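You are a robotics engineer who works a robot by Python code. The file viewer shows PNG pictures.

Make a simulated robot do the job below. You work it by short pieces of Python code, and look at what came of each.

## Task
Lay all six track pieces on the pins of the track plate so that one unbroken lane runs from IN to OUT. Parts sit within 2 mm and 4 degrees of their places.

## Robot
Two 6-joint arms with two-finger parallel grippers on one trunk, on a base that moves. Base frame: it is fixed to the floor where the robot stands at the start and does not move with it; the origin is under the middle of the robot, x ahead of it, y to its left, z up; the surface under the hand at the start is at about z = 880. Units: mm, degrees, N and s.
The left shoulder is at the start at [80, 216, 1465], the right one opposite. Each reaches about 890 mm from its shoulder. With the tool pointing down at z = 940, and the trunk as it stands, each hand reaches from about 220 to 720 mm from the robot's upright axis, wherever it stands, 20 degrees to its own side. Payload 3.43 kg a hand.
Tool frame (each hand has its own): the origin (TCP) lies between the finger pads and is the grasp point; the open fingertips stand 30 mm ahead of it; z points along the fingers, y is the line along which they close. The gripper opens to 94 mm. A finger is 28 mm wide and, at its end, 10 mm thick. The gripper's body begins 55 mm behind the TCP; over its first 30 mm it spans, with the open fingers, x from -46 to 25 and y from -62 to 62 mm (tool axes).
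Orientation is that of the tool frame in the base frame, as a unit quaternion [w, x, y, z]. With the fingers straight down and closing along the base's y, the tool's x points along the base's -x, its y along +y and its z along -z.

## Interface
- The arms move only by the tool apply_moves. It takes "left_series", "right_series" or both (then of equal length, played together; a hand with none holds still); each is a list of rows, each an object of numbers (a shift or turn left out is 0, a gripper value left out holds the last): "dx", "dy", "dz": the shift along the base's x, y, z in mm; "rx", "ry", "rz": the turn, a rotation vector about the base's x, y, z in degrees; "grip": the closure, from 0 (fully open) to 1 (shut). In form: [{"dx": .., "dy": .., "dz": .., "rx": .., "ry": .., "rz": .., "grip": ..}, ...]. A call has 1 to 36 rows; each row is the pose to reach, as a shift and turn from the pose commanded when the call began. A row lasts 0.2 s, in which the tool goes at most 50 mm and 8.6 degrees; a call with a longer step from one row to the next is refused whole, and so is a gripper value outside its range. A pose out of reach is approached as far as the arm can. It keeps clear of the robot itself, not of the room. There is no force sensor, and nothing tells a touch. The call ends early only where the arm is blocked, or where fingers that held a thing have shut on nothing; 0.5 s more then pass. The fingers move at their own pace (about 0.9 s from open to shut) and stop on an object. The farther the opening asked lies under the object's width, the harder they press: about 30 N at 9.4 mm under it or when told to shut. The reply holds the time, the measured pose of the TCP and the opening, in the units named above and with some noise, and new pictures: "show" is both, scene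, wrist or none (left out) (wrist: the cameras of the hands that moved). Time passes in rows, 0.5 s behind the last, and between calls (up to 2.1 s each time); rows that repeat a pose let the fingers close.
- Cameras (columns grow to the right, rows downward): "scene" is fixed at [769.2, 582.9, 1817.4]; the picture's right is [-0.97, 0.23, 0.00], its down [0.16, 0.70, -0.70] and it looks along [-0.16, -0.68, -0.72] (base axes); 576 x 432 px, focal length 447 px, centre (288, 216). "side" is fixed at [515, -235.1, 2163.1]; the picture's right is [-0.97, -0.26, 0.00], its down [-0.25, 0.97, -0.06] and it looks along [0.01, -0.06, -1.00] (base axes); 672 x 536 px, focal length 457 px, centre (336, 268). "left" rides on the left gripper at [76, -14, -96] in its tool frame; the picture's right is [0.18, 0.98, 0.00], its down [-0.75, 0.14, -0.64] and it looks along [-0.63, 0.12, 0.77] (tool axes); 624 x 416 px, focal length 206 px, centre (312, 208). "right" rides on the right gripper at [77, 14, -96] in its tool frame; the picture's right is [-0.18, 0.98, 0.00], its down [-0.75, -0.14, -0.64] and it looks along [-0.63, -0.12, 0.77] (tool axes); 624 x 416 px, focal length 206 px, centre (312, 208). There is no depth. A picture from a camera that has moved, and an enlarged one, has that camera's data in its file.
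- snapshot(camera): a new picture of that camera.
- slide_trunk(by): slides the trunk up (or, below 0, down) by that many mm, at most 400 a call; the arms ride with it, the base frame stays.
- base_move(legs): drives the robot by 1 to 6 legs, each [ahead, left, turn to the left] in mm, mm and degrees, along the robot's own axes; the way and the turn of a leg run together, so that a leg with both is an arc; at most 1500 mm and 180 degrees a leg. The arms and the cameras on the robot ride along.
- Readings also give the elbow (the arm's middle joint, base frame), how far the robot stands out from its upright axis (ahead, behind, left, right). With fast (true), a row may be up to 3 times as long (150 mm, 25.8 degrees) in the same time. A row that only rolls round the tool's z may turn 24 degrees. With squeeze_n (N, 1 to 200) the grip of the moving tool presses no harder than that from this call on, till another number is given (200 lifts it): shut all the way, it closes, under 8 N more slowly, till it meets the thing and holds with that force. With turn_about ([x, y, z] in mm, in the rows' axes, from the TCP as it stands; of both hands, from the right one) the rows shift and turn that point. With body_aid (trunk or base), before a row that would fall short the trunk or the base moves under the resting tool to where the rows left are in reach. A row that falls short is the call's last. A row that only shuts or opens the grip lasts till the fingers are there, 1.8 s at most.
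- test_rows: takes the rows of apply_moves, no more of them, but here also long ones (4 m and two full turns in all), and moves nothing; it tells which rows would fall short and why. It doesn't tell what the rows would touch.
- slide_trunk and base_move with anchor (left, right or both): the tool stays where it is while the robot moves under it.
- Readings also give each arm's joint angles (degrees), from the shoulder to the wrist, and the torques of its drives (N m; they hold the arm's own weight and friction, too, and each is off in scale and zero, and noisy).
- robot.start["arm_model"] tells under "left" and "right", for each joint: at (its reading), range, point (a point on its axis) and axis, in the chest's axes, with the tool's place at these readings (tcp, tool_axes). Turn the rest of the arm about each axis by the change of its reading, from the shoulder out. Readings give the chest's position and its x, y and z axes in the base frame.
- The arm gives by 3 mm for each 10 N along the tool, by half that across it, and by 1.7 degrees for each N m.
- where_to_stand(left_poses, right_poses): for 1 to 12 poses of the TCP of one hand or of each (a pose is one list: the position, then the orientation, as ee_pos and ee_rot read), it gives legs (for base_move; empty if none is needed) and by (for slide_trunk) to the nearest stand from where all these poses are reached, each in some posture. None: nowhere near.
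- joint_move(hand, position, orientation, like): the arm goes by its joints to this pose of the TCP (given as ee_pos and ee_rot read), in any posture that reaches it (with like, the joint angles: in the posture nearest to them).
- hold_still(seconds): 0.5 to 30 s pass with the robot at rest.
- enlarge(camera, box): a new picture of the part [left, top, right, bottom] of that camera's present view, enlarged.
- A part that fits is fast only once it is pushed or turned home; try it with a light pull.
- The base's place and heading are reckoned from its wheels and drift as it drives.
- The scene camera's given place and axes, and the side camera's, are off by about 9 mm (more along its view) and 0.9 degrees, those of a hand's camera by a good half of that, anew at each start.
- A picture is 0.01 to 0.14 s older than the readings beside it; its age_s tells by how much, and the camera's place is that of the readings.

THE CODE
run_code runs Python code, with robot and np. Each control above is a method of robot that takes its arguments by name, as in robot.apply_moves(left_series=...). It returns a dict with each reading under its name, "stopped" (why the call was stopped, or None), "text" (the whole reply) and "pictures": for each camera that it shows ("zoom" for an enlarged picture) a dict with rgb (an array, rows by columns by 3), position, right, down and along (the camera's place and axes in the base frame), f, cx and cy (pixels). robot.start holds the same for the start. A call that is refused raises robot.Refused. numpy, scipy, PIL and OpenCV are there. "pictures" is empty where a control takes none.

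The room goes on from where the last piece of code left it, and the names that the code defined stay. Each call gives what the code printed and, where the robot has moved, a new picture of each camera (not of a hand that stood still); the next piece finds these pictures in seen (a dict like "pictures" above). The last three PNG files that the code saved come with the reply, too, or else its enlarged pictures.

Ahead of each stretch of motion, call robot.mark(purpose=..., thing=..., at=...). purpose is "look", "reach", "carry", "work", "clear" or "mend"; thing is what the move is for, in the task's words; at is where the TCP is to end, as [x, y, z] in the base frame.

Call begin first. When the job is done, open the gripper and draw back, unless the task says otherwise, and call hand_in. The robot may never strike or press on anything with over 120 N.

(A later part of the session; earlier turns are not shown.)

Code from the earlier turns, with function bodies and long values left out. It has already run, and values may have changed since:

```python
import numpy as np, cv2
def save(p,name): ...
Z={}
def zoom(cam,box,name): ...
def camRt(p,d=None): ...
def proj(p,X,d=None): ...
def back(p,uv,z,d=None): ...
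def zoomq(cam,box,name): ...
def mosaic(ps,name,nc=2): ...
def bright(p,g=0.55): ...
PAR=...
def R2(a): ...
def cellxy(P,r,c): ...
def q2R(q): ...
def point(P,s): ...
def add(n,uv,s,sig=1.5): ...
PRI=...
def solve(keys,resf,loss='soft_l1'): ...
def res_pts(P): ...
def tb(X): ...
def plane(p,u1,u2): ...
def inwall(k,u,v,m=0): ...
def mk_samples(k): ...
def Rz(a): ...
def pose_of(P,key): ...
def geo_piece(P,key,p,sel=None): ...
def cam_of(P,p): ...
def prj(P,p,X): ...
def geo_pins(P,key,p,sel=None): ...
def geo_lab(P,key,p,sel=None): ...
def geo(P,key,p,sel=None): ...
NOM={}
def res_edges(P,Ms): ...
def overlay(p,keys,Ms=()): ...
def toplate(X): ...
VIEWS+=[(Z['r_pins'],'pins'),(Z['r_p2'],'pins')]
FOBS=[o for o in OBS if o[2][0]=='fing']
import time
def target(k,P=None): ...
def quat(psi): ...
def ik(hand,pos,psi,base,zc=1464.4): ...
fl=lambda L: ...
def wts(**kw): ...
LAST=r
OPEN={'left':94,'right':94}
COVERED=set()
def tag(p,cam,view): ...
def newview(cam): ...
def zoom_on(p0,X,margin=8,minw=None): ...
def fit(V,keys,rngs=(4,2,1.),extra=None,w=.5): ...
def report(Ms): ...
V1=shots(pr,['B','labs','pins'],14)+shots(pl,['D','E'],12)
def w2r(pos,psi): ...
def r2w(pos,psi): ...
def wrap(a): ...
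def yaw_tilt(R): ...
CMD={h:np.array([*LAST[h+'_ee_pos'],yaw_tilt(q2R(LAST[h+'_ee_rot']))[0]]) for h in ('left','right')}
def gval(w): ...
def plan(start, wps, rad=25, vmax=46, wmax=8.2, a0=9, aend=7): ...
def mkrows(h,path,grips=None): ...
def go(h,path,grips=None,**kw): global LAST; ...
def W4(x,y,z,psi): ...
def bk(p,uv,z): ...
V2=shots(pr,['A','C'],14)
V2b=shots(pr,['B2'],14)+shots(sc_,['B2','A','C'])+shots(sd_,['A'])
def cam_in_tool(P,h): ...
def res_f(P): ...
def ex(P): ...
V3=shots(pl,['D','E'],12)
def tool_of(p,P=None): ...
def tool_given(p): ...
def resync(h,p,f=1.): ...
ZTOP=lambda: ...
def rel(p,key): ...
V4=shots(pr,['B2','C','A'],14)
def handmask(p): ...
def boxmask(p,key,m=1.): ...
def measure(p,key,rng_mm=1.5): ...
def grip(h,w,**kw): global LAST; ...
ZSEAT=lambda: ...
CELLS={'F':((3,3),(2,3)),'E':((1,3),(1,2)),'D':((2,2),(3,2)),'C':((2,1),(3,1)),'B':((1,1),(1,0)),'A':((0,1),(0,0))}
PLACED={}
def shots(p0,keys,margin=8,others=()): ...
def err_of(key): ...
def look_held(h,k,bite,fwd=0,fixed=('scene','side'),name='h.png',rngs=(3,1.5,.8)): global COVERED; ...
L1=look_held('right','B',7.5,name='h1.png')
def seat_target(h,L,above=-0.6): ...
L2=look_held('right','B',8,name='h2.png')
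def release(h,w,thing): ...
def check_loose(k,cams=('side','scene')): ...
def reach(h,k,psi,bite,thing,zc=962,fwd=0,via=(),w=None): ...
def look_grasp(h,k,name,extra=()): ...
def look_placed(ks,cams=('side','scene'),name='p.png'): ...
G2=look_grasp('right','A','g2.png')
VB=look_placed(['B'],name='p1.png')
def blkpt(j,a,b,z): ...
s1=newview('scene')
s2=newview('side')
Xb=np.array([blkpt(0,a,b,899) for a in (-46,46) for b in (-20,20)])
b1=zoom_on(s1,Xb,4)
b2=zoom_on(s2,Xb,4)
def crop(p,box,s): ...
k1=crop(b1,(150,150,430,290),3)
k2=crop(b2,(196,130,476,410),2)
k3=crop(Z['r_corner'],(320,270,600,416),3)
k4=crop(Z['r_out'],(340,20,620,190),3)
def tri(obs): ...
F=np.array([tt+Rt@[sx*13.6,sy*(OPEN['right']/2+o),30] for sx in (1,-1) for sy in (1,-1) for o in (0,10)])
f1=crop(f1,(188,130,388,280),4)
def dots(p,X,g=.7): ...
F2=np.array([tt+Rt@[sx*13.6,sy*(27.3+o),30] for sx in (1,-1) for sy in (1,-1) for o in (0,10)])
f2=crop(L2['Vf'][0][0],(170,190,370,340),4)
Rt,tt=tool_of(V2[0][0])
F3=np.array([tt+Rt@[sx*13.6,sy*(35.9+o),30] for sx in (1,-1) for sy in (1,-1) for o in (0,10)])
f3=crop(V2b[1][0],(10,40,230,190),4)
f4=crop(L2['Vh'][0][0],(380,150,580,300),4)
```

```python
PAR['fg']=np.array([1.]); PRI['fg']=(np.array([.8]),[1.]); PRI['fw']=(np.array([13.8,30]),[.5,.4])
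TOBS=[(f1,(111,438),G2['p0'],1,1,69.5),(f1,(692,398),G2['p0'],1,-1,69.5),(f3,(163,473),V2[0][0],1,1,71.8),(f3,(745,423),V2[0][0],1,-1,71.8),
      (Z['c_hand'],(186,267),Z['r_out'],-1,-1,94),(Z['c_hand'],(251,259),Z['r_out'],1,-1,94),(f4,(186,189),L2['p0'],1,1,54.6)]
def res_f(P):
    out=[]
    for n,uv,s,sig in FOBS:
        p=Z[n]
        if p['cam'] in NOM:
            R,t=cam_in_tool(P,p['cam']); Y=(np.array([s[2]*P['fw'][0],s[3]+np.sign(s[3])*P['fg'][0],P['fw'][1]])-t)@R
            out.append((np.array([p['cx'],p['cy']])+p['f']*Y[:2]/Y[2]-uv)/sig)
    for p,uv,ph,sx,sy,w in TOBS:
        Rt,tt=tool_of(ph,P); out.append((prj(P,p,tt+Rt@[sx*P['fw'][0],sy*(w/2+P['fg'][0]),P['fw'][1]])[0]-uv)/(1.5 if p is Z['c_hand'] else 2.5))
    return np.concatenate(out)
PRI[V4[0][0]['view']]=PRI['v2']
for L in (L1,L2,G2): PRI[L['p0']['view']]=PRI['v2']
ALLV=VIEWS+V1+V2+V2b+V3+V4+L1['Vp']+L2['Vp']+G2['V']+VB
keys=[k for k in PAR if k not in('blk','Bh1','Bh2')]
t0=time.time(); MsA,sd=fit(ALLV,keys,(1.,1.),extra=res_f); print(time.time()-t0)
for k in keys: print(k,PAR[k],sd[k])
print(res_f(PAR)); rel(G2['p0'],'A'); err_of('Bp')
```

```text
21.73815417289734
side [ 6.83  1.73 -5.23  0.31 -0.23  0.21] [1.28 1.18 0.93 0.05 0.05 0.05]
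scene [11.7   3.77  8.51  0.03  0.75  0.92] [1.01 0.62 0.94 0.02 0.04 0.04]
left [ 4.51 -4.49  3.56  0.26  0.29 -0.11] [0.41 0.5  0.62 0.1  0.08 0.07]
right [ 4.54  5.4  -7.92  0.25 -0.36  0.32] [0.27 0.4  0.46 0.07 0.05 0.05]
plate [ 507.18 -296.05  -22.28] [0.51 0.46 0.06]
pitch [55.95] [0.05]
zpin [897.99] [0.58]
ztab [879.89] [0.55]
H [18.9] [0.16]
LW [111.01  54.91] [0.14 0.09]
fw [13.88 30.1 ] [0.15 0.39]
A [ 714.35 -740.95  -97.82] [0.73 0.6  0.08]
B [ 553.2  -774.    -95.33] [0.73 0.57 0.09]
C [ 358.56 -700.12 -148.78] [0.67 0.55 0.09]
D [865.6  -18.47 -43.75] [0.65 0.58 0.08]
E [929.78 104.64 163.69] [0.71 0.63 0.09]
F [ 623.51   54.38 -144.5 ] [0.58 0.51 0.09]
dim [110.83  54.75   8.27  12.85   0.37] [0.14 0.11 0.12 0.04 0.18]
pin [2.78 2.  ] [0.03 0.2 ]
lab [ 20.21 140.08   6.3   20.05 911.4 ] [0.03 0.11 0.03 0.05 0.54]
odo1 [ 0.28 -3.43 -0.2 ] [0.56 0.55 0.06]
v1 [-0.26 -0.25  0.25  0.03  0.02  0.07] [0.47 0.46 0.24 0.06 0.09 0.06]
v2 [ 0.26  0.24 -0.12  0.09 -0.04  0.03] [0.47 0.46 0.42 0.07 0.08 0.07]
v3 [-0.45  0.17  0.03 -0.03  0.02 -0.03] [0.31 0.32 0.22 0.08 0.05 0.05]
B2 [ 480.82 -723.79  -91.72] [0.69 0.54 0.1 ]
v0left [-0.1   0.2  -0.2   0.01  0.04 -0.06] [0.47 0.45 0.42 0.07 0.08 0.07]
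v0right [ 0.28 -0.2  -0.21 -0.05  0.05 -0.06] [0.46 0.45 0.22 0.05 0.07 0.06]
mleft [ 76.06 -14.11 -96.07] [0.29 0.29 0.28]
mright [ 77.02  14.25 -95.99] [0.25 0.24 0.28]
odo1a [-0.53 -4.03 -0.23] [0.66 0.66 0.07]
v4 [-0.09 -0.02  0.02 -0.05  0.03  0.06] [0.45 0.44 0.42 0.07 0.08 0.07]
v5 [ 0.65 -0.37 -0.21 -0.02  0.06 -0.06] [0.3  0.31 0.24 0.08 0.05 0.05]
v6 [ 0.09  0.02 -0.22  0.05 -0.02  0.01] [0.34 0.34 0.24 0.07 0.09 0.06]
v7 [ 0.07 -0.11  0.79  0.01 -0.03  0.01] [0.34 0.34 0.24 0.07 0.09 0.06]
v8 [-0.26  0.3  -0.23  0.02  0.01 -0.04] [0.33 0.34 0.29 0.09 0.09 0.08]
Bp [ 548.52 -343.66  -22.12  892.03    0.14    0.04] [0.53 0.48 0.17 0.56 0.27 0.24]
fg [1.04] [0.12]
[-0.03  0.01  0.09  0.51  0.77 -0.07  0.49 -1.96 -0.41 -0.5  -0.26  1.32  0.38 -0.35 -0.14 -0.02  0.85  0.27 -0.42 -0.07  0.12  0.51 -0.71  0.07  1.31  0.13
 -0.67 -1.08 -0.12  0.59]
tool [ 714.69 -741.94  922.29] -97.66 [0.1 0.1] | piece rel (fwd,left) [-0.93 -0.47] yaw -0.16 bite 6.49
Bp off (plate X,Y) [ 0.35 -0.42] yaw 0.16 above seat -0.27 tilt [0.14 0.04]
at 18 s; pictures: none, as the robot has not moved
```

```python
def close_on(h,G,bite,fwd=0):
    Rt,tt=tool_of(G['p0']); psi=yaw_tilt(Rt)[0]; q=PAR[G['key']]
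    d=np.r_[q[:2]-R2(psi)@[fwd,0]-tt[:2],ZTOP()+30-bite-tt[2],wrap(2*(q[2]-psi))/2]; print('trim',d)
    if abs(d[2])>.6 or np.abs(d[:2]).max()>1.5 or abs(d[3])>1:
        T=CMD[h]+d; go(h,[T,T],[None,gval(42)])
    else: grip(h,42)
    assert 50<OPEN[h]<57
def carry(h,k,psi,bite,above,thing,zc=972,fwd=0,via=(),off=(0,0)):
    t_=target(k); xy=t_[:2]-R2(psi)@[fwd,0]+R2(PAR['plate'][2])@off; T=W4(*xy,ZSEAT()+30-bite+above,psi); s0=CMD[h]
    robot.mark(purpose='carry',thing=thing,at=[float(x) for x in T[:3]-[0,0,above]])
    go(h,plan(s0,[[*s0[:2],zc,s0[3]],*via,[*T[:2],zc,T[3]],T],rad=35,a0=8,aend=5))
close_on('right',G2,4.0)
carry('right','A',target('A')[2],4.0,23,'track piece (second S-bend)',zc=976)
L3=look_held('right','A',4,name='h3.png')
```

```text
trim [-0.34  0.99  2.49 -0.16]
t 18.8 rows 2 stopped None cmd [ 715.63 -736.76  924.27  -97.77] err [-0.73 -0.04  0.33  0.38] tilt [-0.15  0.17] open 54.5
  q [30.9, 39.0, 0.0, 43.7, -0.1, -82.8, 66.7] tq [0.62, 18.65, 0.56, 8.04, 0.04, 0.07, -0.1] chest [148.3, -232.5, 1465.6]
t 22.3 rows 16 stopped None cmd [ 527.18 -391.39  960.2   -22.08] err [ 0.12 -0.41 -0.1   0.18] tilt [ 0.2  -0.16] open 54.6
  q [-10.3, -7.3, 0.0, 115.7, 0.1, -108.2, 32.5] tq [1.32, 4.8, 0.38, 9.12, -0.04, 0.0, -0.09] chest [148.5, -232.6, 1465.6]
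tracking err [0.96 0.95 1.57 0.14] tilt [ 0.21 -0.19]
right labs 51 0.02 0.32 | right pins 30 -0.68 2.08 | right pins 4 -4.63 0.75 | right Bp 53 -0.29 0.2 | 
view [-0.48 -0.69 -0.74 -0.01  0.07 -0.03] {'v9': array([0.34, 0.32, 0.18, 0.09, 0.12, 0.05])}
right Ah3 75 -0.04 0.46 | 
{'Ah3': array([0.14, 0.22, 0.24, 0.4 , 0.45, 0.42])}
Ah3 off (plate X,Y) [-0.18  0.4 ] yaw 0.28 above seat 24.03 tilt [0.15 0.02]
tool [ 527.49 -394.7   960.96] -22.17 [ 0.2  -0.12] | piece rel (fwd,left) [-0.42  0.07] yaw 0.17 bite 4.27
at 22 s; pictures: scene, right, side
```

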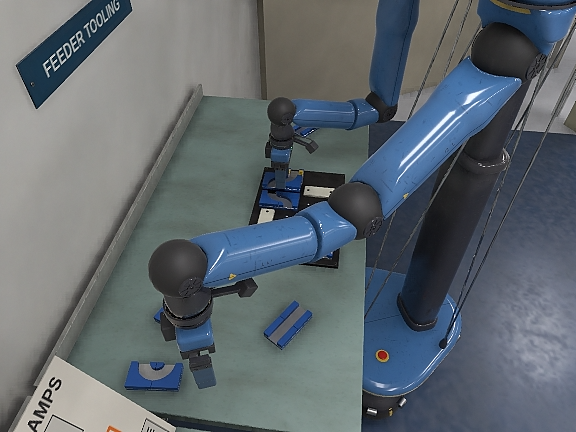

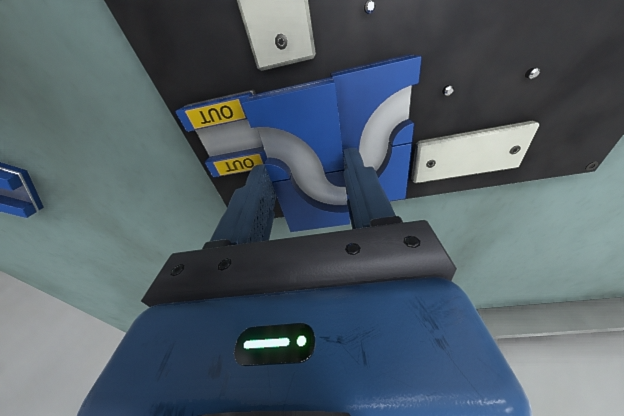

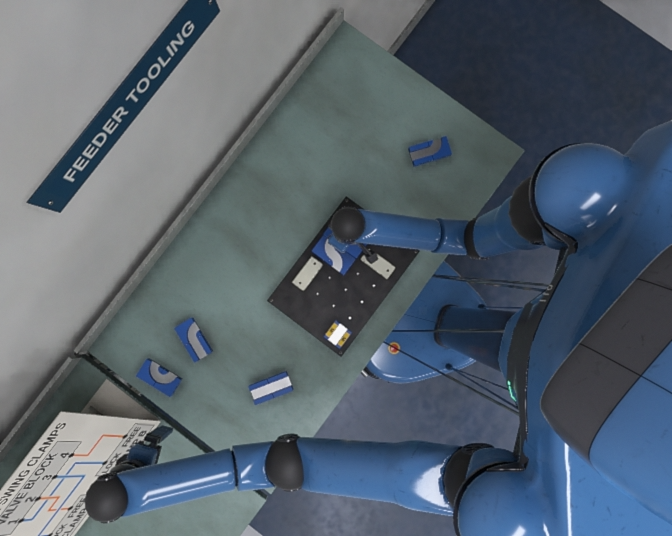

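View /workdir/runs/start0/h3.png

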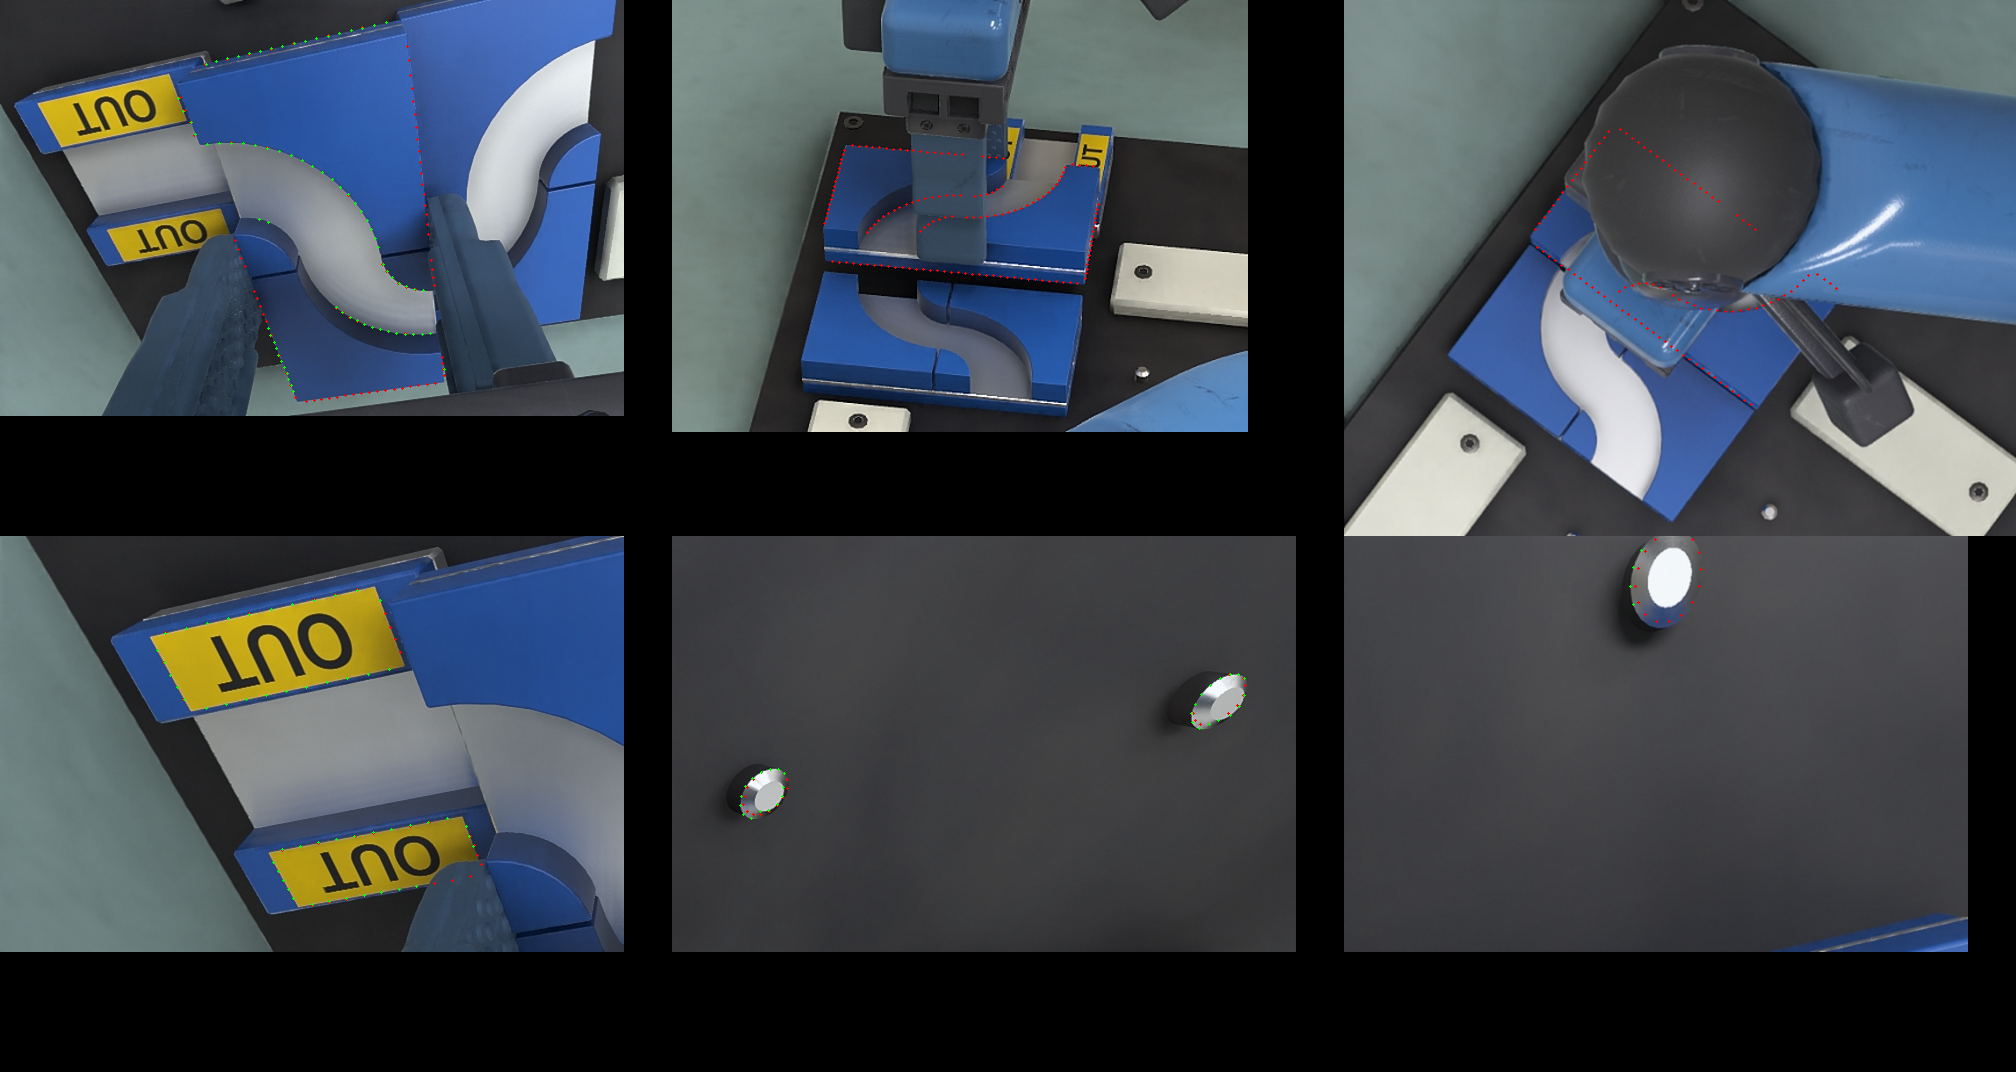

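```python
def lower(h,L,above,off=(0,0),prof=(.93,.8,.62,.4,.2,.06,0)):
    T=seat_target(h,L,above); T[:2]+=R2(PAR['plate'][2])@off; d=CMD[h][2]-T[2]; print('move',T-CMD[h])
    go(h,np.array([T+[0,0,d*f,0] for f in prof]))
lower('right',L3,4.8,(0,-.2))
L4=look_held('right','A',4.2,name='h4.png')
```

```text
move [ -0.06  -0.62 -19.23  -0.28]
t 24.0 rows 7 stopped None cmd [ 527.12 -392.01  940.97  -22.36] err [-0.32  1.01  1.03  0.34] tilt [ 0.2  -0.16] open 54.6
  q [-10.4, -8.0, 0.0, 112.8, 0.1, -104.6, 32.6] tq [0.65, 4.74, 0.61, 8.41, -0.05, 0.04, -0.02] chest [148.4, -232.5, 1465.6]
tracking err [-1.17  1.62 -0.06  0.37] tilt [ 0.21 -0.22]
right labs 47 0.16 0.31 | right pins 29 -0.72 2.01 | right pins 3 -6.26 0.49 | right Bp 55 -0.21 0.29 | 
view [ 0.54 -0.56  0.85 -0.    0.01  0.  ] {'v10': array([0.3 , 0.29, 0.17, 0.09, 0.12, 0.05])}
right Ah4 72 -0.08 0.27 | 
{'Ah4': array([0.15, 0.22, 0.27, 0.41, 0.45, 0.43])}
Ah4 off (plate X,Y) [-1.18  0.21] yaw 0.16 above seat 4.80 tilt [0.12 0.02]
tool [ 526.44 -394.48  941.75] -22.18 [ 0.21 -0.2 ] | piece rel (fwd,left) [-0.37  0.08] yaw 0.06 bite 4.26
at 24 s; pictures: scene, right, side
```

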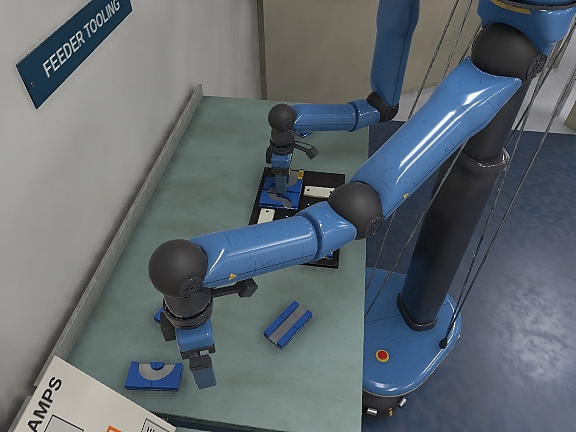

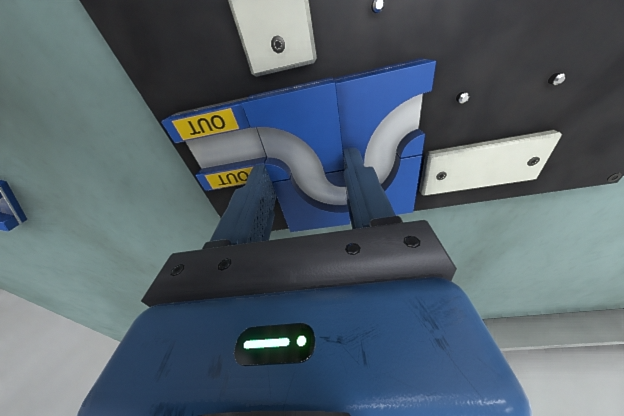

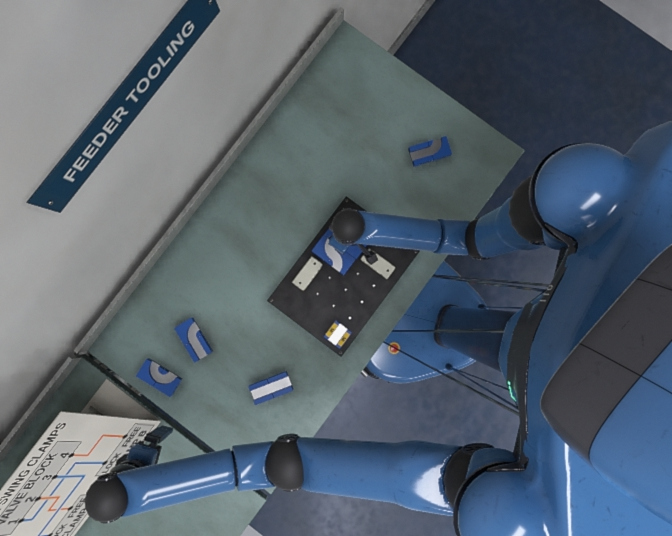

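View /workdir/runs/start0/h4.png

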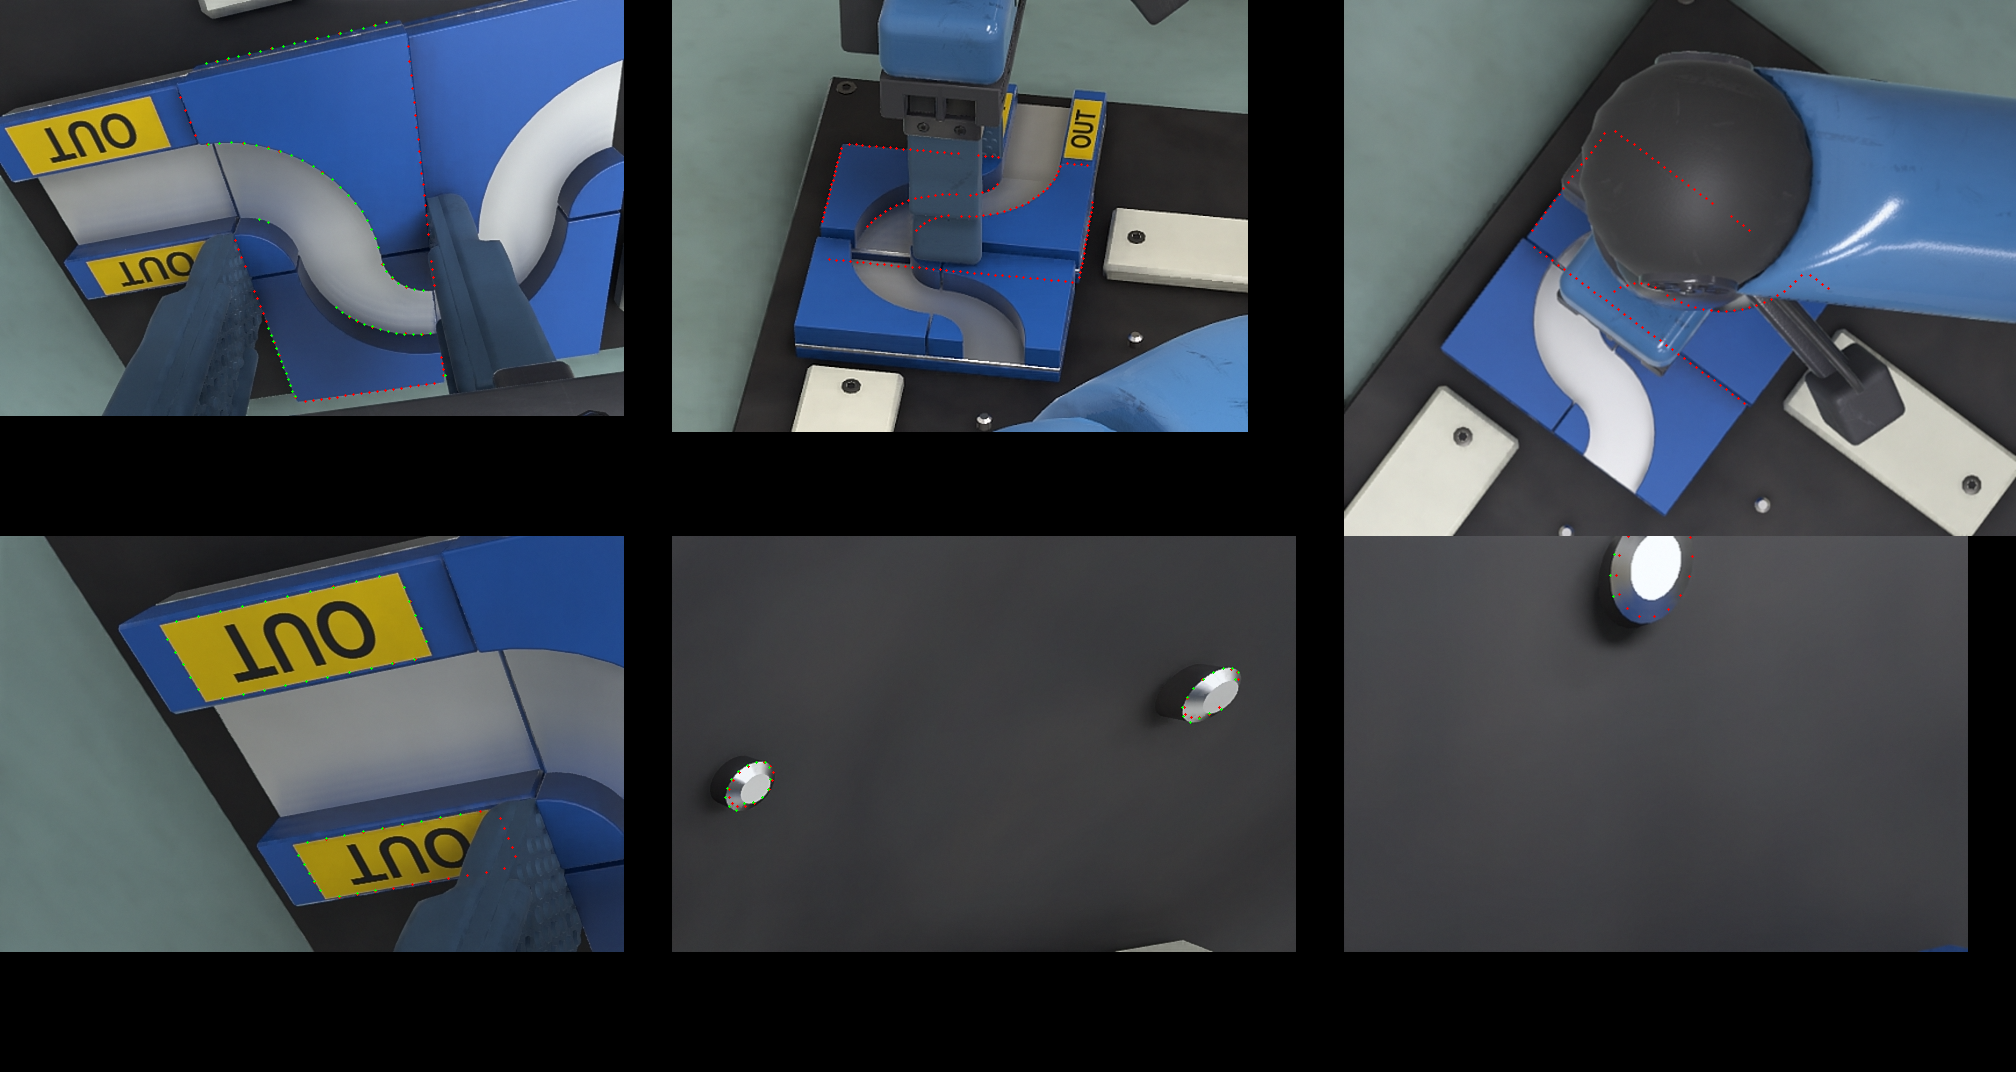

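```python
T=CMD['right'].copy(); T[:2]+=R2(PAR['plate'][2])@[1.3,-.3]
go('right',[T,T],[None,gval(64)])
PLACED['A']='Ap'; PAR['Ap']=np.array([*target('A'),ZSEAT()-PAR['H'][0],0,0]); PRI['Ap']=(PAR['Ap'].copy(),[2,2,2,3,2,2]); COVERED.update(CELLS['A'])
def look_after(h,k,name):
    p0=newview(h); PRI[p0['view']]=(np.zeros(6),[1.5,1.5,1,.15,.15,.2]); oth=list(PLACED.values()); key=k+'p'
    Vp=shots(p0,['labs','pins']+[o for o in oth if o!=key],12,oth); Vh=shots(p0,[key],10,oth); Vf=shots(newview('scene'),[key],8,oth)
    Mp,sd=fit(Vp,[p0['view']],(3,1.5,.8)); Mh,sd=fit(Vh,[key],(3,1.5,.8)); report(Mp+Mh); err_of(key); print(sd); rel(p0,key)
    mosaic([overlay(p,[kk],Mh) for p,kk in Vh+Vf],name,2); return dict(p0=p0,Vp=Vp,Vh=Vh)
A5=look_after('right','A','a5.png')
```

```text
t 25.0 rows 2 stopped None cmd [ 528.21 -392.79  940.97  -22.36] err [ 0.59  1.19  0.53 -0.13] tilt [ 0.2  -0.16] open 63.8
  q [-10.1, -7.8, 0.0, 112.6, 0.1, -104.6, 32.8] tq [0.62, 4.22, 0.66, 8.22, -0.07, -0.01, -0.07] chest [148.2, -232.5, 1465.6]
right labs 44 0.1 0.36 | right pins 28 -0.86 2.08 | right pins 1 -7.69 0.0 | right Bp 51 -0.36 0.33 | right Ap 91 0.01 0.21 | 
Ap off (plate X,Y) [-0.01 -0.4 ] yaw 0.57 above seat -0.31 tilt [-0.05  0.26]
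{'Ap': array([0.15, 0.22, 0.24, 0.42, 0.49, 0.41])}
tool [ 528.14 -395.72  941.46] -22.69 [ 0.19 -0.17] | piece rel (fwd,left) [-1.23 -0.04] yaw 0.98 bite -0.57
at 25 s; pictures: scene, right, side, a5.png
```

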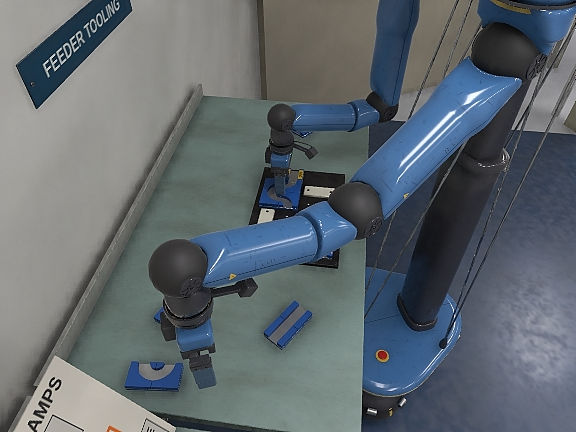

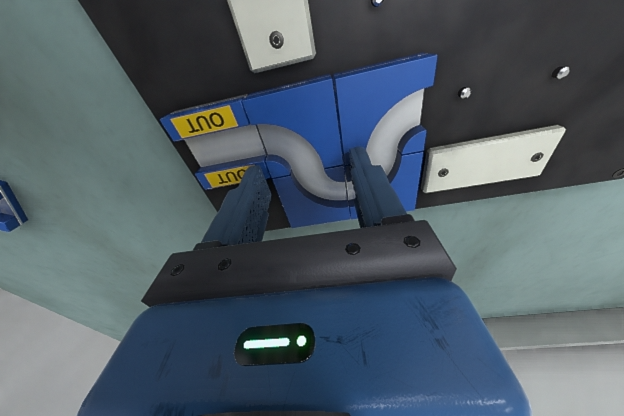

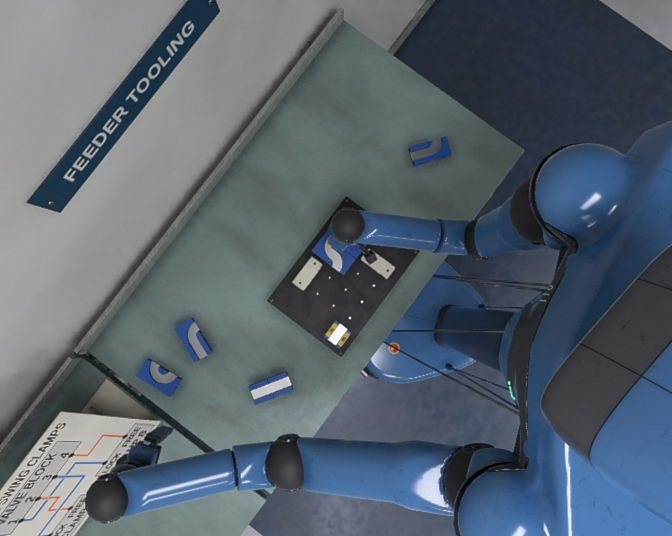

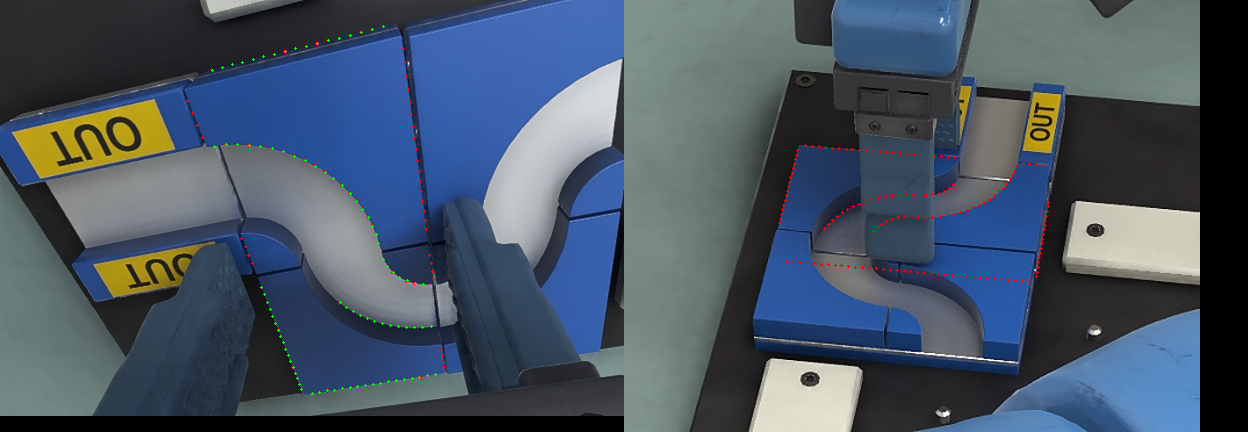

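```python
check_loose('C')
reach('right','C',PAR['C'][2]+180,7.0,'track piece (left bend)',zc=966,w=72)
G3=look_grasp('right','C','g3.png')
VB2=look_placed(['B','A'],name='p2.png')
```

```text
side Cchk 115 -0.09 0.23 | scene Cchk 38 0.1 0.28 | 
C moved by [-0.16 -0.04  0.05]
NOT MOVED right hand would fall short: row 7, 8, 9, 10, 11, 12, 13, 14 (row 7: the arm would meet the robot's body; short by 16.0 mm and 2.0 degrees; another posture of the arm reaches the last pose; with body_aid the robot looks for a place from which the rows are in reach)
Traceback (most recent call last):
  File "code36", line 2, in <module>
    reach('right','C',PAR['C'][2]+180,7.0,'track piece (left bend)',zc=966,w=72)
    ~~~~~^^^^^^^^^^^^^^^^^^^^^^^^^^^^^^^^^^^^^^^^^^^^^^^^^^^^^^^^^^^^^^^^^^^^^^^
  File "code29", line 13, in reach
    go(h,path,None if w is None else [None]*(n//2)+[gval(w)]*(n-n//2))
    ~~^^^^^^^^^^^^^^^^^^^^^^^^^^^^^^^^^^^^^^^^^^^^^^^^^^^^^^^^^^^^^^^^
  File "code20", line 39, in go
    if 'every row is in reach' not in t: print('NOT MOVED',t); raise RuntimeError(t)
                                                               ^^^^^^^^^^^^^^^^^^^^^
RuntimeError: right hand would fall short: row 7, 8, 9, 10, 11, 12, 13, 14 (row 7: the arm would meet the robot's body; short by 16.0 mm and 2.0 degrees; another posture of the arm reaches the last pose; with body_aid the robot looks for a place from which the rows are in reach)
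at 25 s; pictures: scene, side, 206_zoom.png, 208_zoom.png
```

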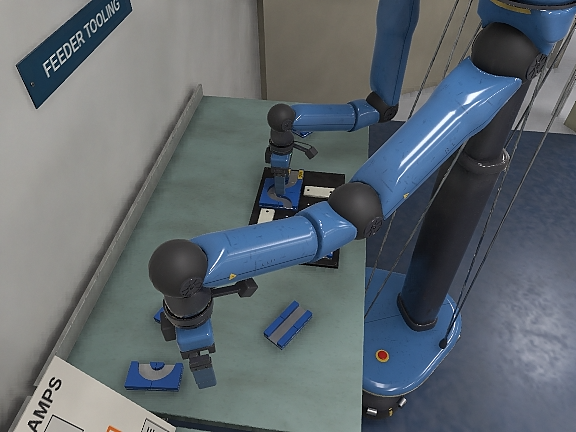

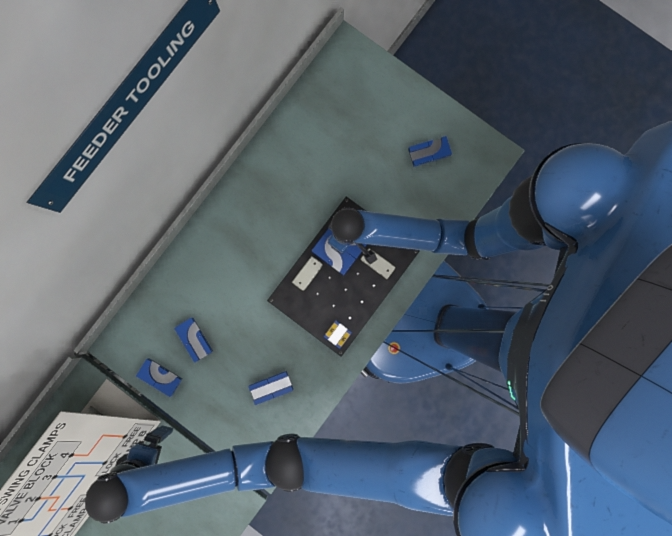

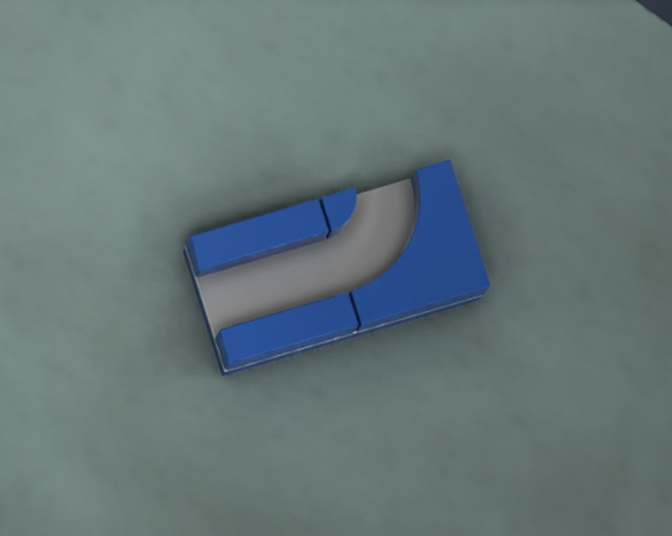

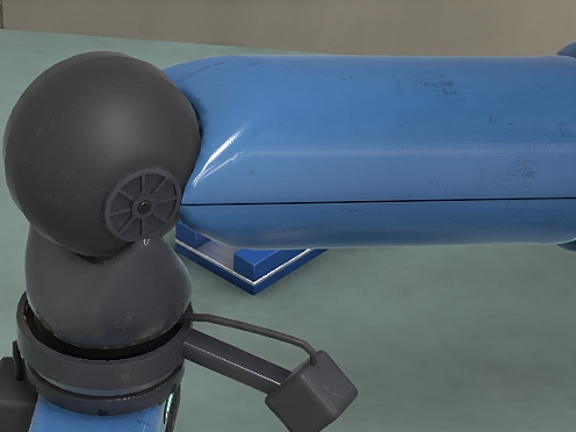

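```python
def trial(h,pts): return robot.test_rows(**{h+'_series':mkrows(h,np.array(pts,float))})['text']
TC=W4(*PAR['C'][:2],ZTOP()+23,PAR['C'][2]+180); tc=target('C'); TT=W4(*tc[:2],ZSEAT()+23,tc[2]-180); s0=CMD['right']
for v in [(480,-600),(500,-620),(520,-640)]:
    path=plan(s0,[[*s0[:2],962,s0[3]],[*v,962,8],[*TC[:2],955,TC[3]],TC],rad=30,a0=9,aend=5)
    path2=plan(TC,[[*TC[:2],968,TC[3]],[*v,968,-15],[*TT[:2],968,TT[3]],TT],rad=35)
    print(v,np.linalg.norm(path[:,:2]-[228,-448],axis=1).round(0),trial('right',path),'|',trial('right',np.r_[path[::2],path[-1:],path2[::2],path2[-1:]]))
```

```text
(480, -600) [305. 299. 290. 282. 280. 285. 289. 281. 277. 277. 280. 282. 282. 282.] every row is in reach | every row is in reach
(500, -620) [305. 301. 295. 291. 293. 300. 313. 311. 296. 287. 283. 282. 282. 282. 282.] every row is in reach | every row is in reach
(520, -640) [305. 302. 299. 299. 306. 319. 336. 335. 313. 298. 289. 284. 282. 282. 282.] every row is in reach | every row is in reach
at 25 s; pictures: scene, side
```

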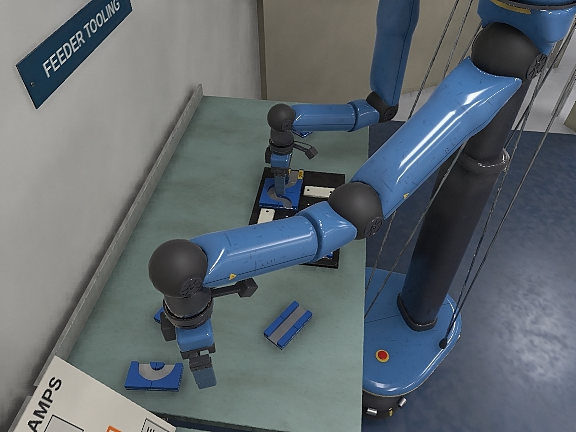

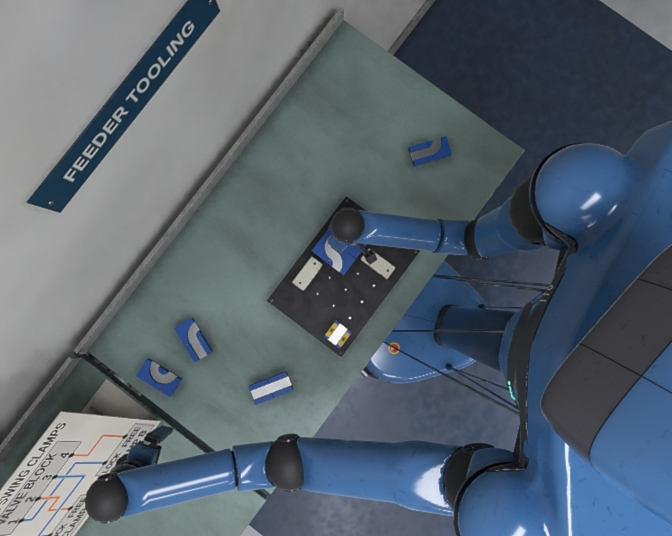

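```python
def shoulder(h):
    return (np.array(LAST['chest position'])+np.array(LAST['chest axes']).T@[79.6,215.6*(1 if h=='left' else -1),0])[:2]
def arc(h,a,b,z,fs=(.25,.5,.75),k=1.):
    S=shoulder(h); a=np.array(a,float); b=np.array(b,float); da,db=a[:2]-S,b[:2]-S; ra,rb=np.hypot(*da),np.hypot(*db); ta,tb_=np.arctan2(da[1],da[0]),np.arctan2(db[1],db[0]); out=[]
    for f in fs:
        t=ta+f*(tb_-ta); p=S+(ra+f*(rb-ra))*np.array([np.cos(t),np.sin(t)]); l=a[:2]+f*(b[:2]-a[:2])
        out.append([*(l+k*(p-l)),z,a[3]+f*(b[3]-a[3])])
    return out
reach('right','C',PAR['C'][2]+180,7.2,'track piece (left bend)',zc=964,w=72,via=arc('right',CMD['right'],TC,962))
G3=look_grasp('right','C','g3.png')
VB2=look_placed(['B','A'],name='p2.png')
```

```text
t 28.2 rows 14 stopped None cmd [ 359.66 -697.18  921.58   31.42] err [0.54 0.18 0.72 0.01] tilt [0.19 0.17] open 71.9
  q [62.4, -11.5, 0.0, 112.5, -0.1, -101.3, -93.6] tq [0.55, 4.22, 0.32, 8.0, -0.18, -0.04, -0.09] chest [148.2, -232.5, 1465.6]
tracking err [-0.38  1.48  1.5  -0.06] tilt [0.16 0.24]
right C 112 -0.22 0.42 | 
[ 0.03 -0.51 -0.47  0.02 -0.07 -0.  ] {'v12': array([0.31, 0.35, 0.34, 0.14, 0.14, 0.1 ])}
tool [ 358.32 -699.13  922.71] 31.16 [0.18 0.17] | piece rel (fwd,left) [-0.31 -0.97] yaw 0.06 bite 6.08
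side Bp 35 0.02 0.36 | side Ap 61 -0.0 0.2 | scene Bp 108 -0.0 0.23 | scene Ap 100 -0.11 0.22 | 
Bp off (plate X,Y) [ 0.35 -0.26] yaw 0.04 above seat -0.43 tilt [0.19 0.03]
   sd [0.09 0.18 0.24 0.21 0.39 0.31]
Ap off (plate X,Y) [ 0.14 -0.51] yaw 0.65 above seat -0.59 tilt [-0.15  0.  ]
   sd [0.11 0.16 0.2  0.18 0.39 0.32]
at 28 s; pictures: scene, right, side, g3.png
```

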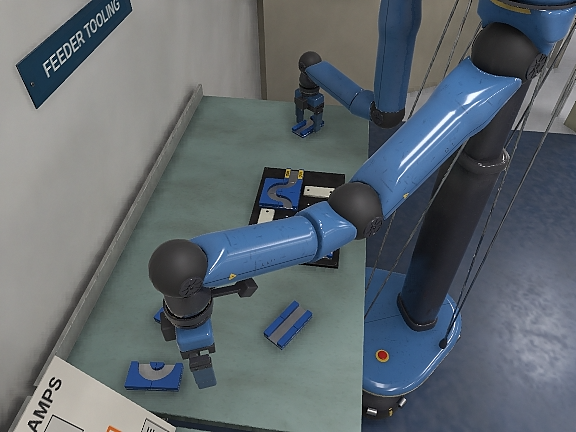

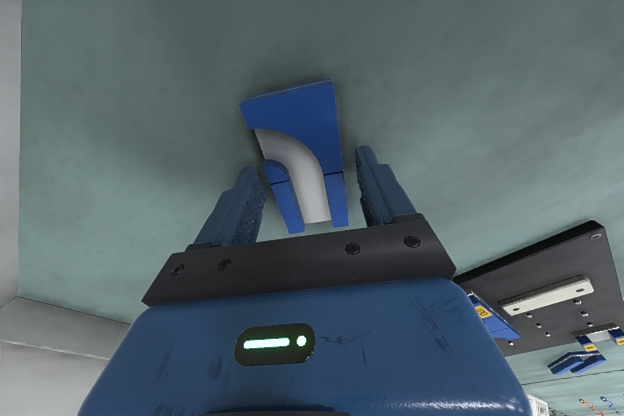

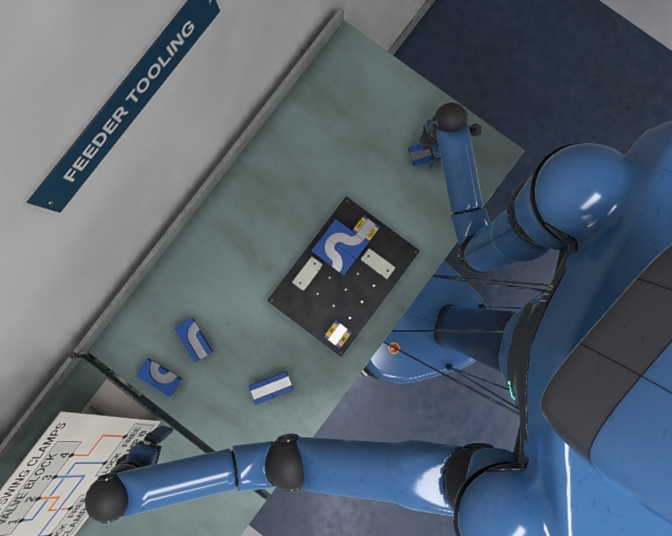

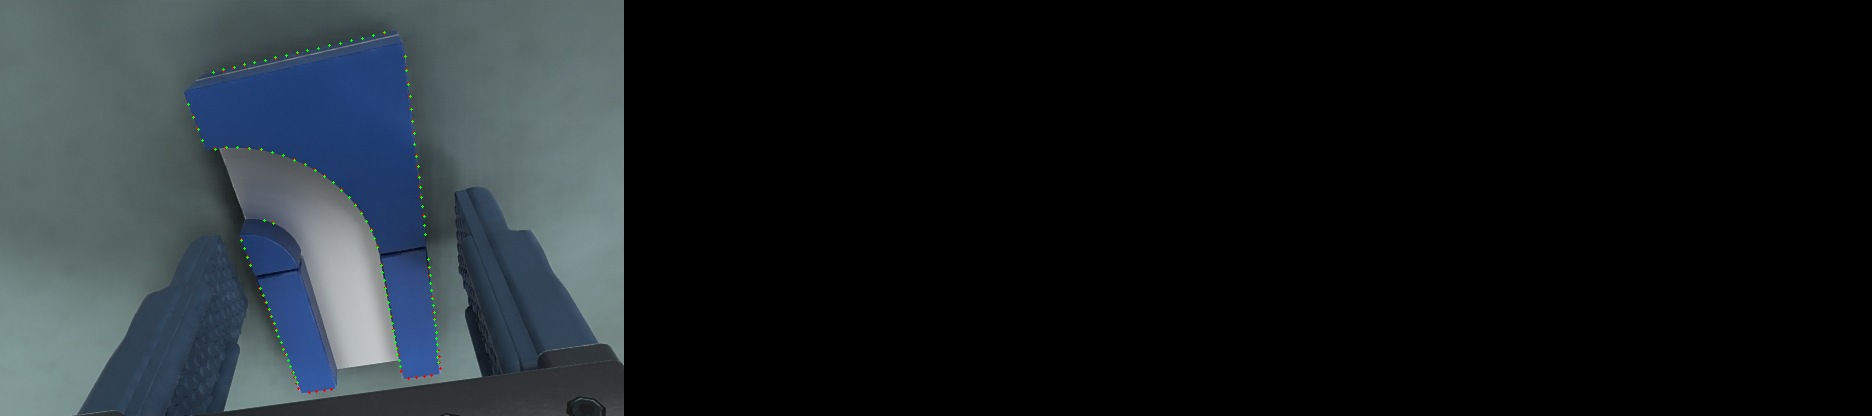

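```python
close_on('right',G3,6.1)
carry('right','C',target('C')[2]-180,6.1,11,'track piece (left bend)',zc=976,off=(0,4),via=arc('right',CMD['right'],TT,976,(.2,.4,.6,.8)))
L6=look_held('right','C',6.1,name='h6.png',fixed=('side',))
```

```text
trim [ 0.23 -0.99 -0.02  0.06]
t 28.9 open 54.5 None [360.5, -697.0, 922.0] [1.17, 3.84, 0.61, 7.74, -0.1, -0.14, -0.09]
t 34.1 rows 24 stopped None cmd [ 555.33 -247.55  946.1  -112.08] err [ 0.57  1.15  0.1  -0.19] tilt [0. 0.] open 54.6
  q [-31.4, 4.7, 0.0, 99.9, -0.2, -104.6, 143.8] tq [0.39, 9.46, 0.58, 8.6, -0.1, 0.09, -0.06] chest [148.4, -232.5, 1465.6]
tracking err [ 0.89  1.44  0.48 -0.13] tilt [-0.11 -0.07]
right labs 57 -0.1 0.43 | right pins 42 -0.58 1.14 | 
view [-0.94 -0.58  0.32 -0.01  0.03 -0.06] {'v13': array([0.32, 0.44, 0.4 , 0.11, 0.12, 0.1 ])}
right Ch5 83 -0.08 0.26 | 
{'Ch5': array([0.21, 0.15, 0.14, 0.44, 0.58, 0.42])}
Ch5 off (plate X,Y) [-0.45  5.17] yaw -0.18 above seat 12.63 tilt [0.09 0.06]
tool [ 555.63 -250.28  946.93] -112.47 [-0.12 -0.04] | piece rel (fwd,left) [-0.4   0.04] yaw 0.01 bite 6.9
at 34 s; pictures: scene, right, side
```

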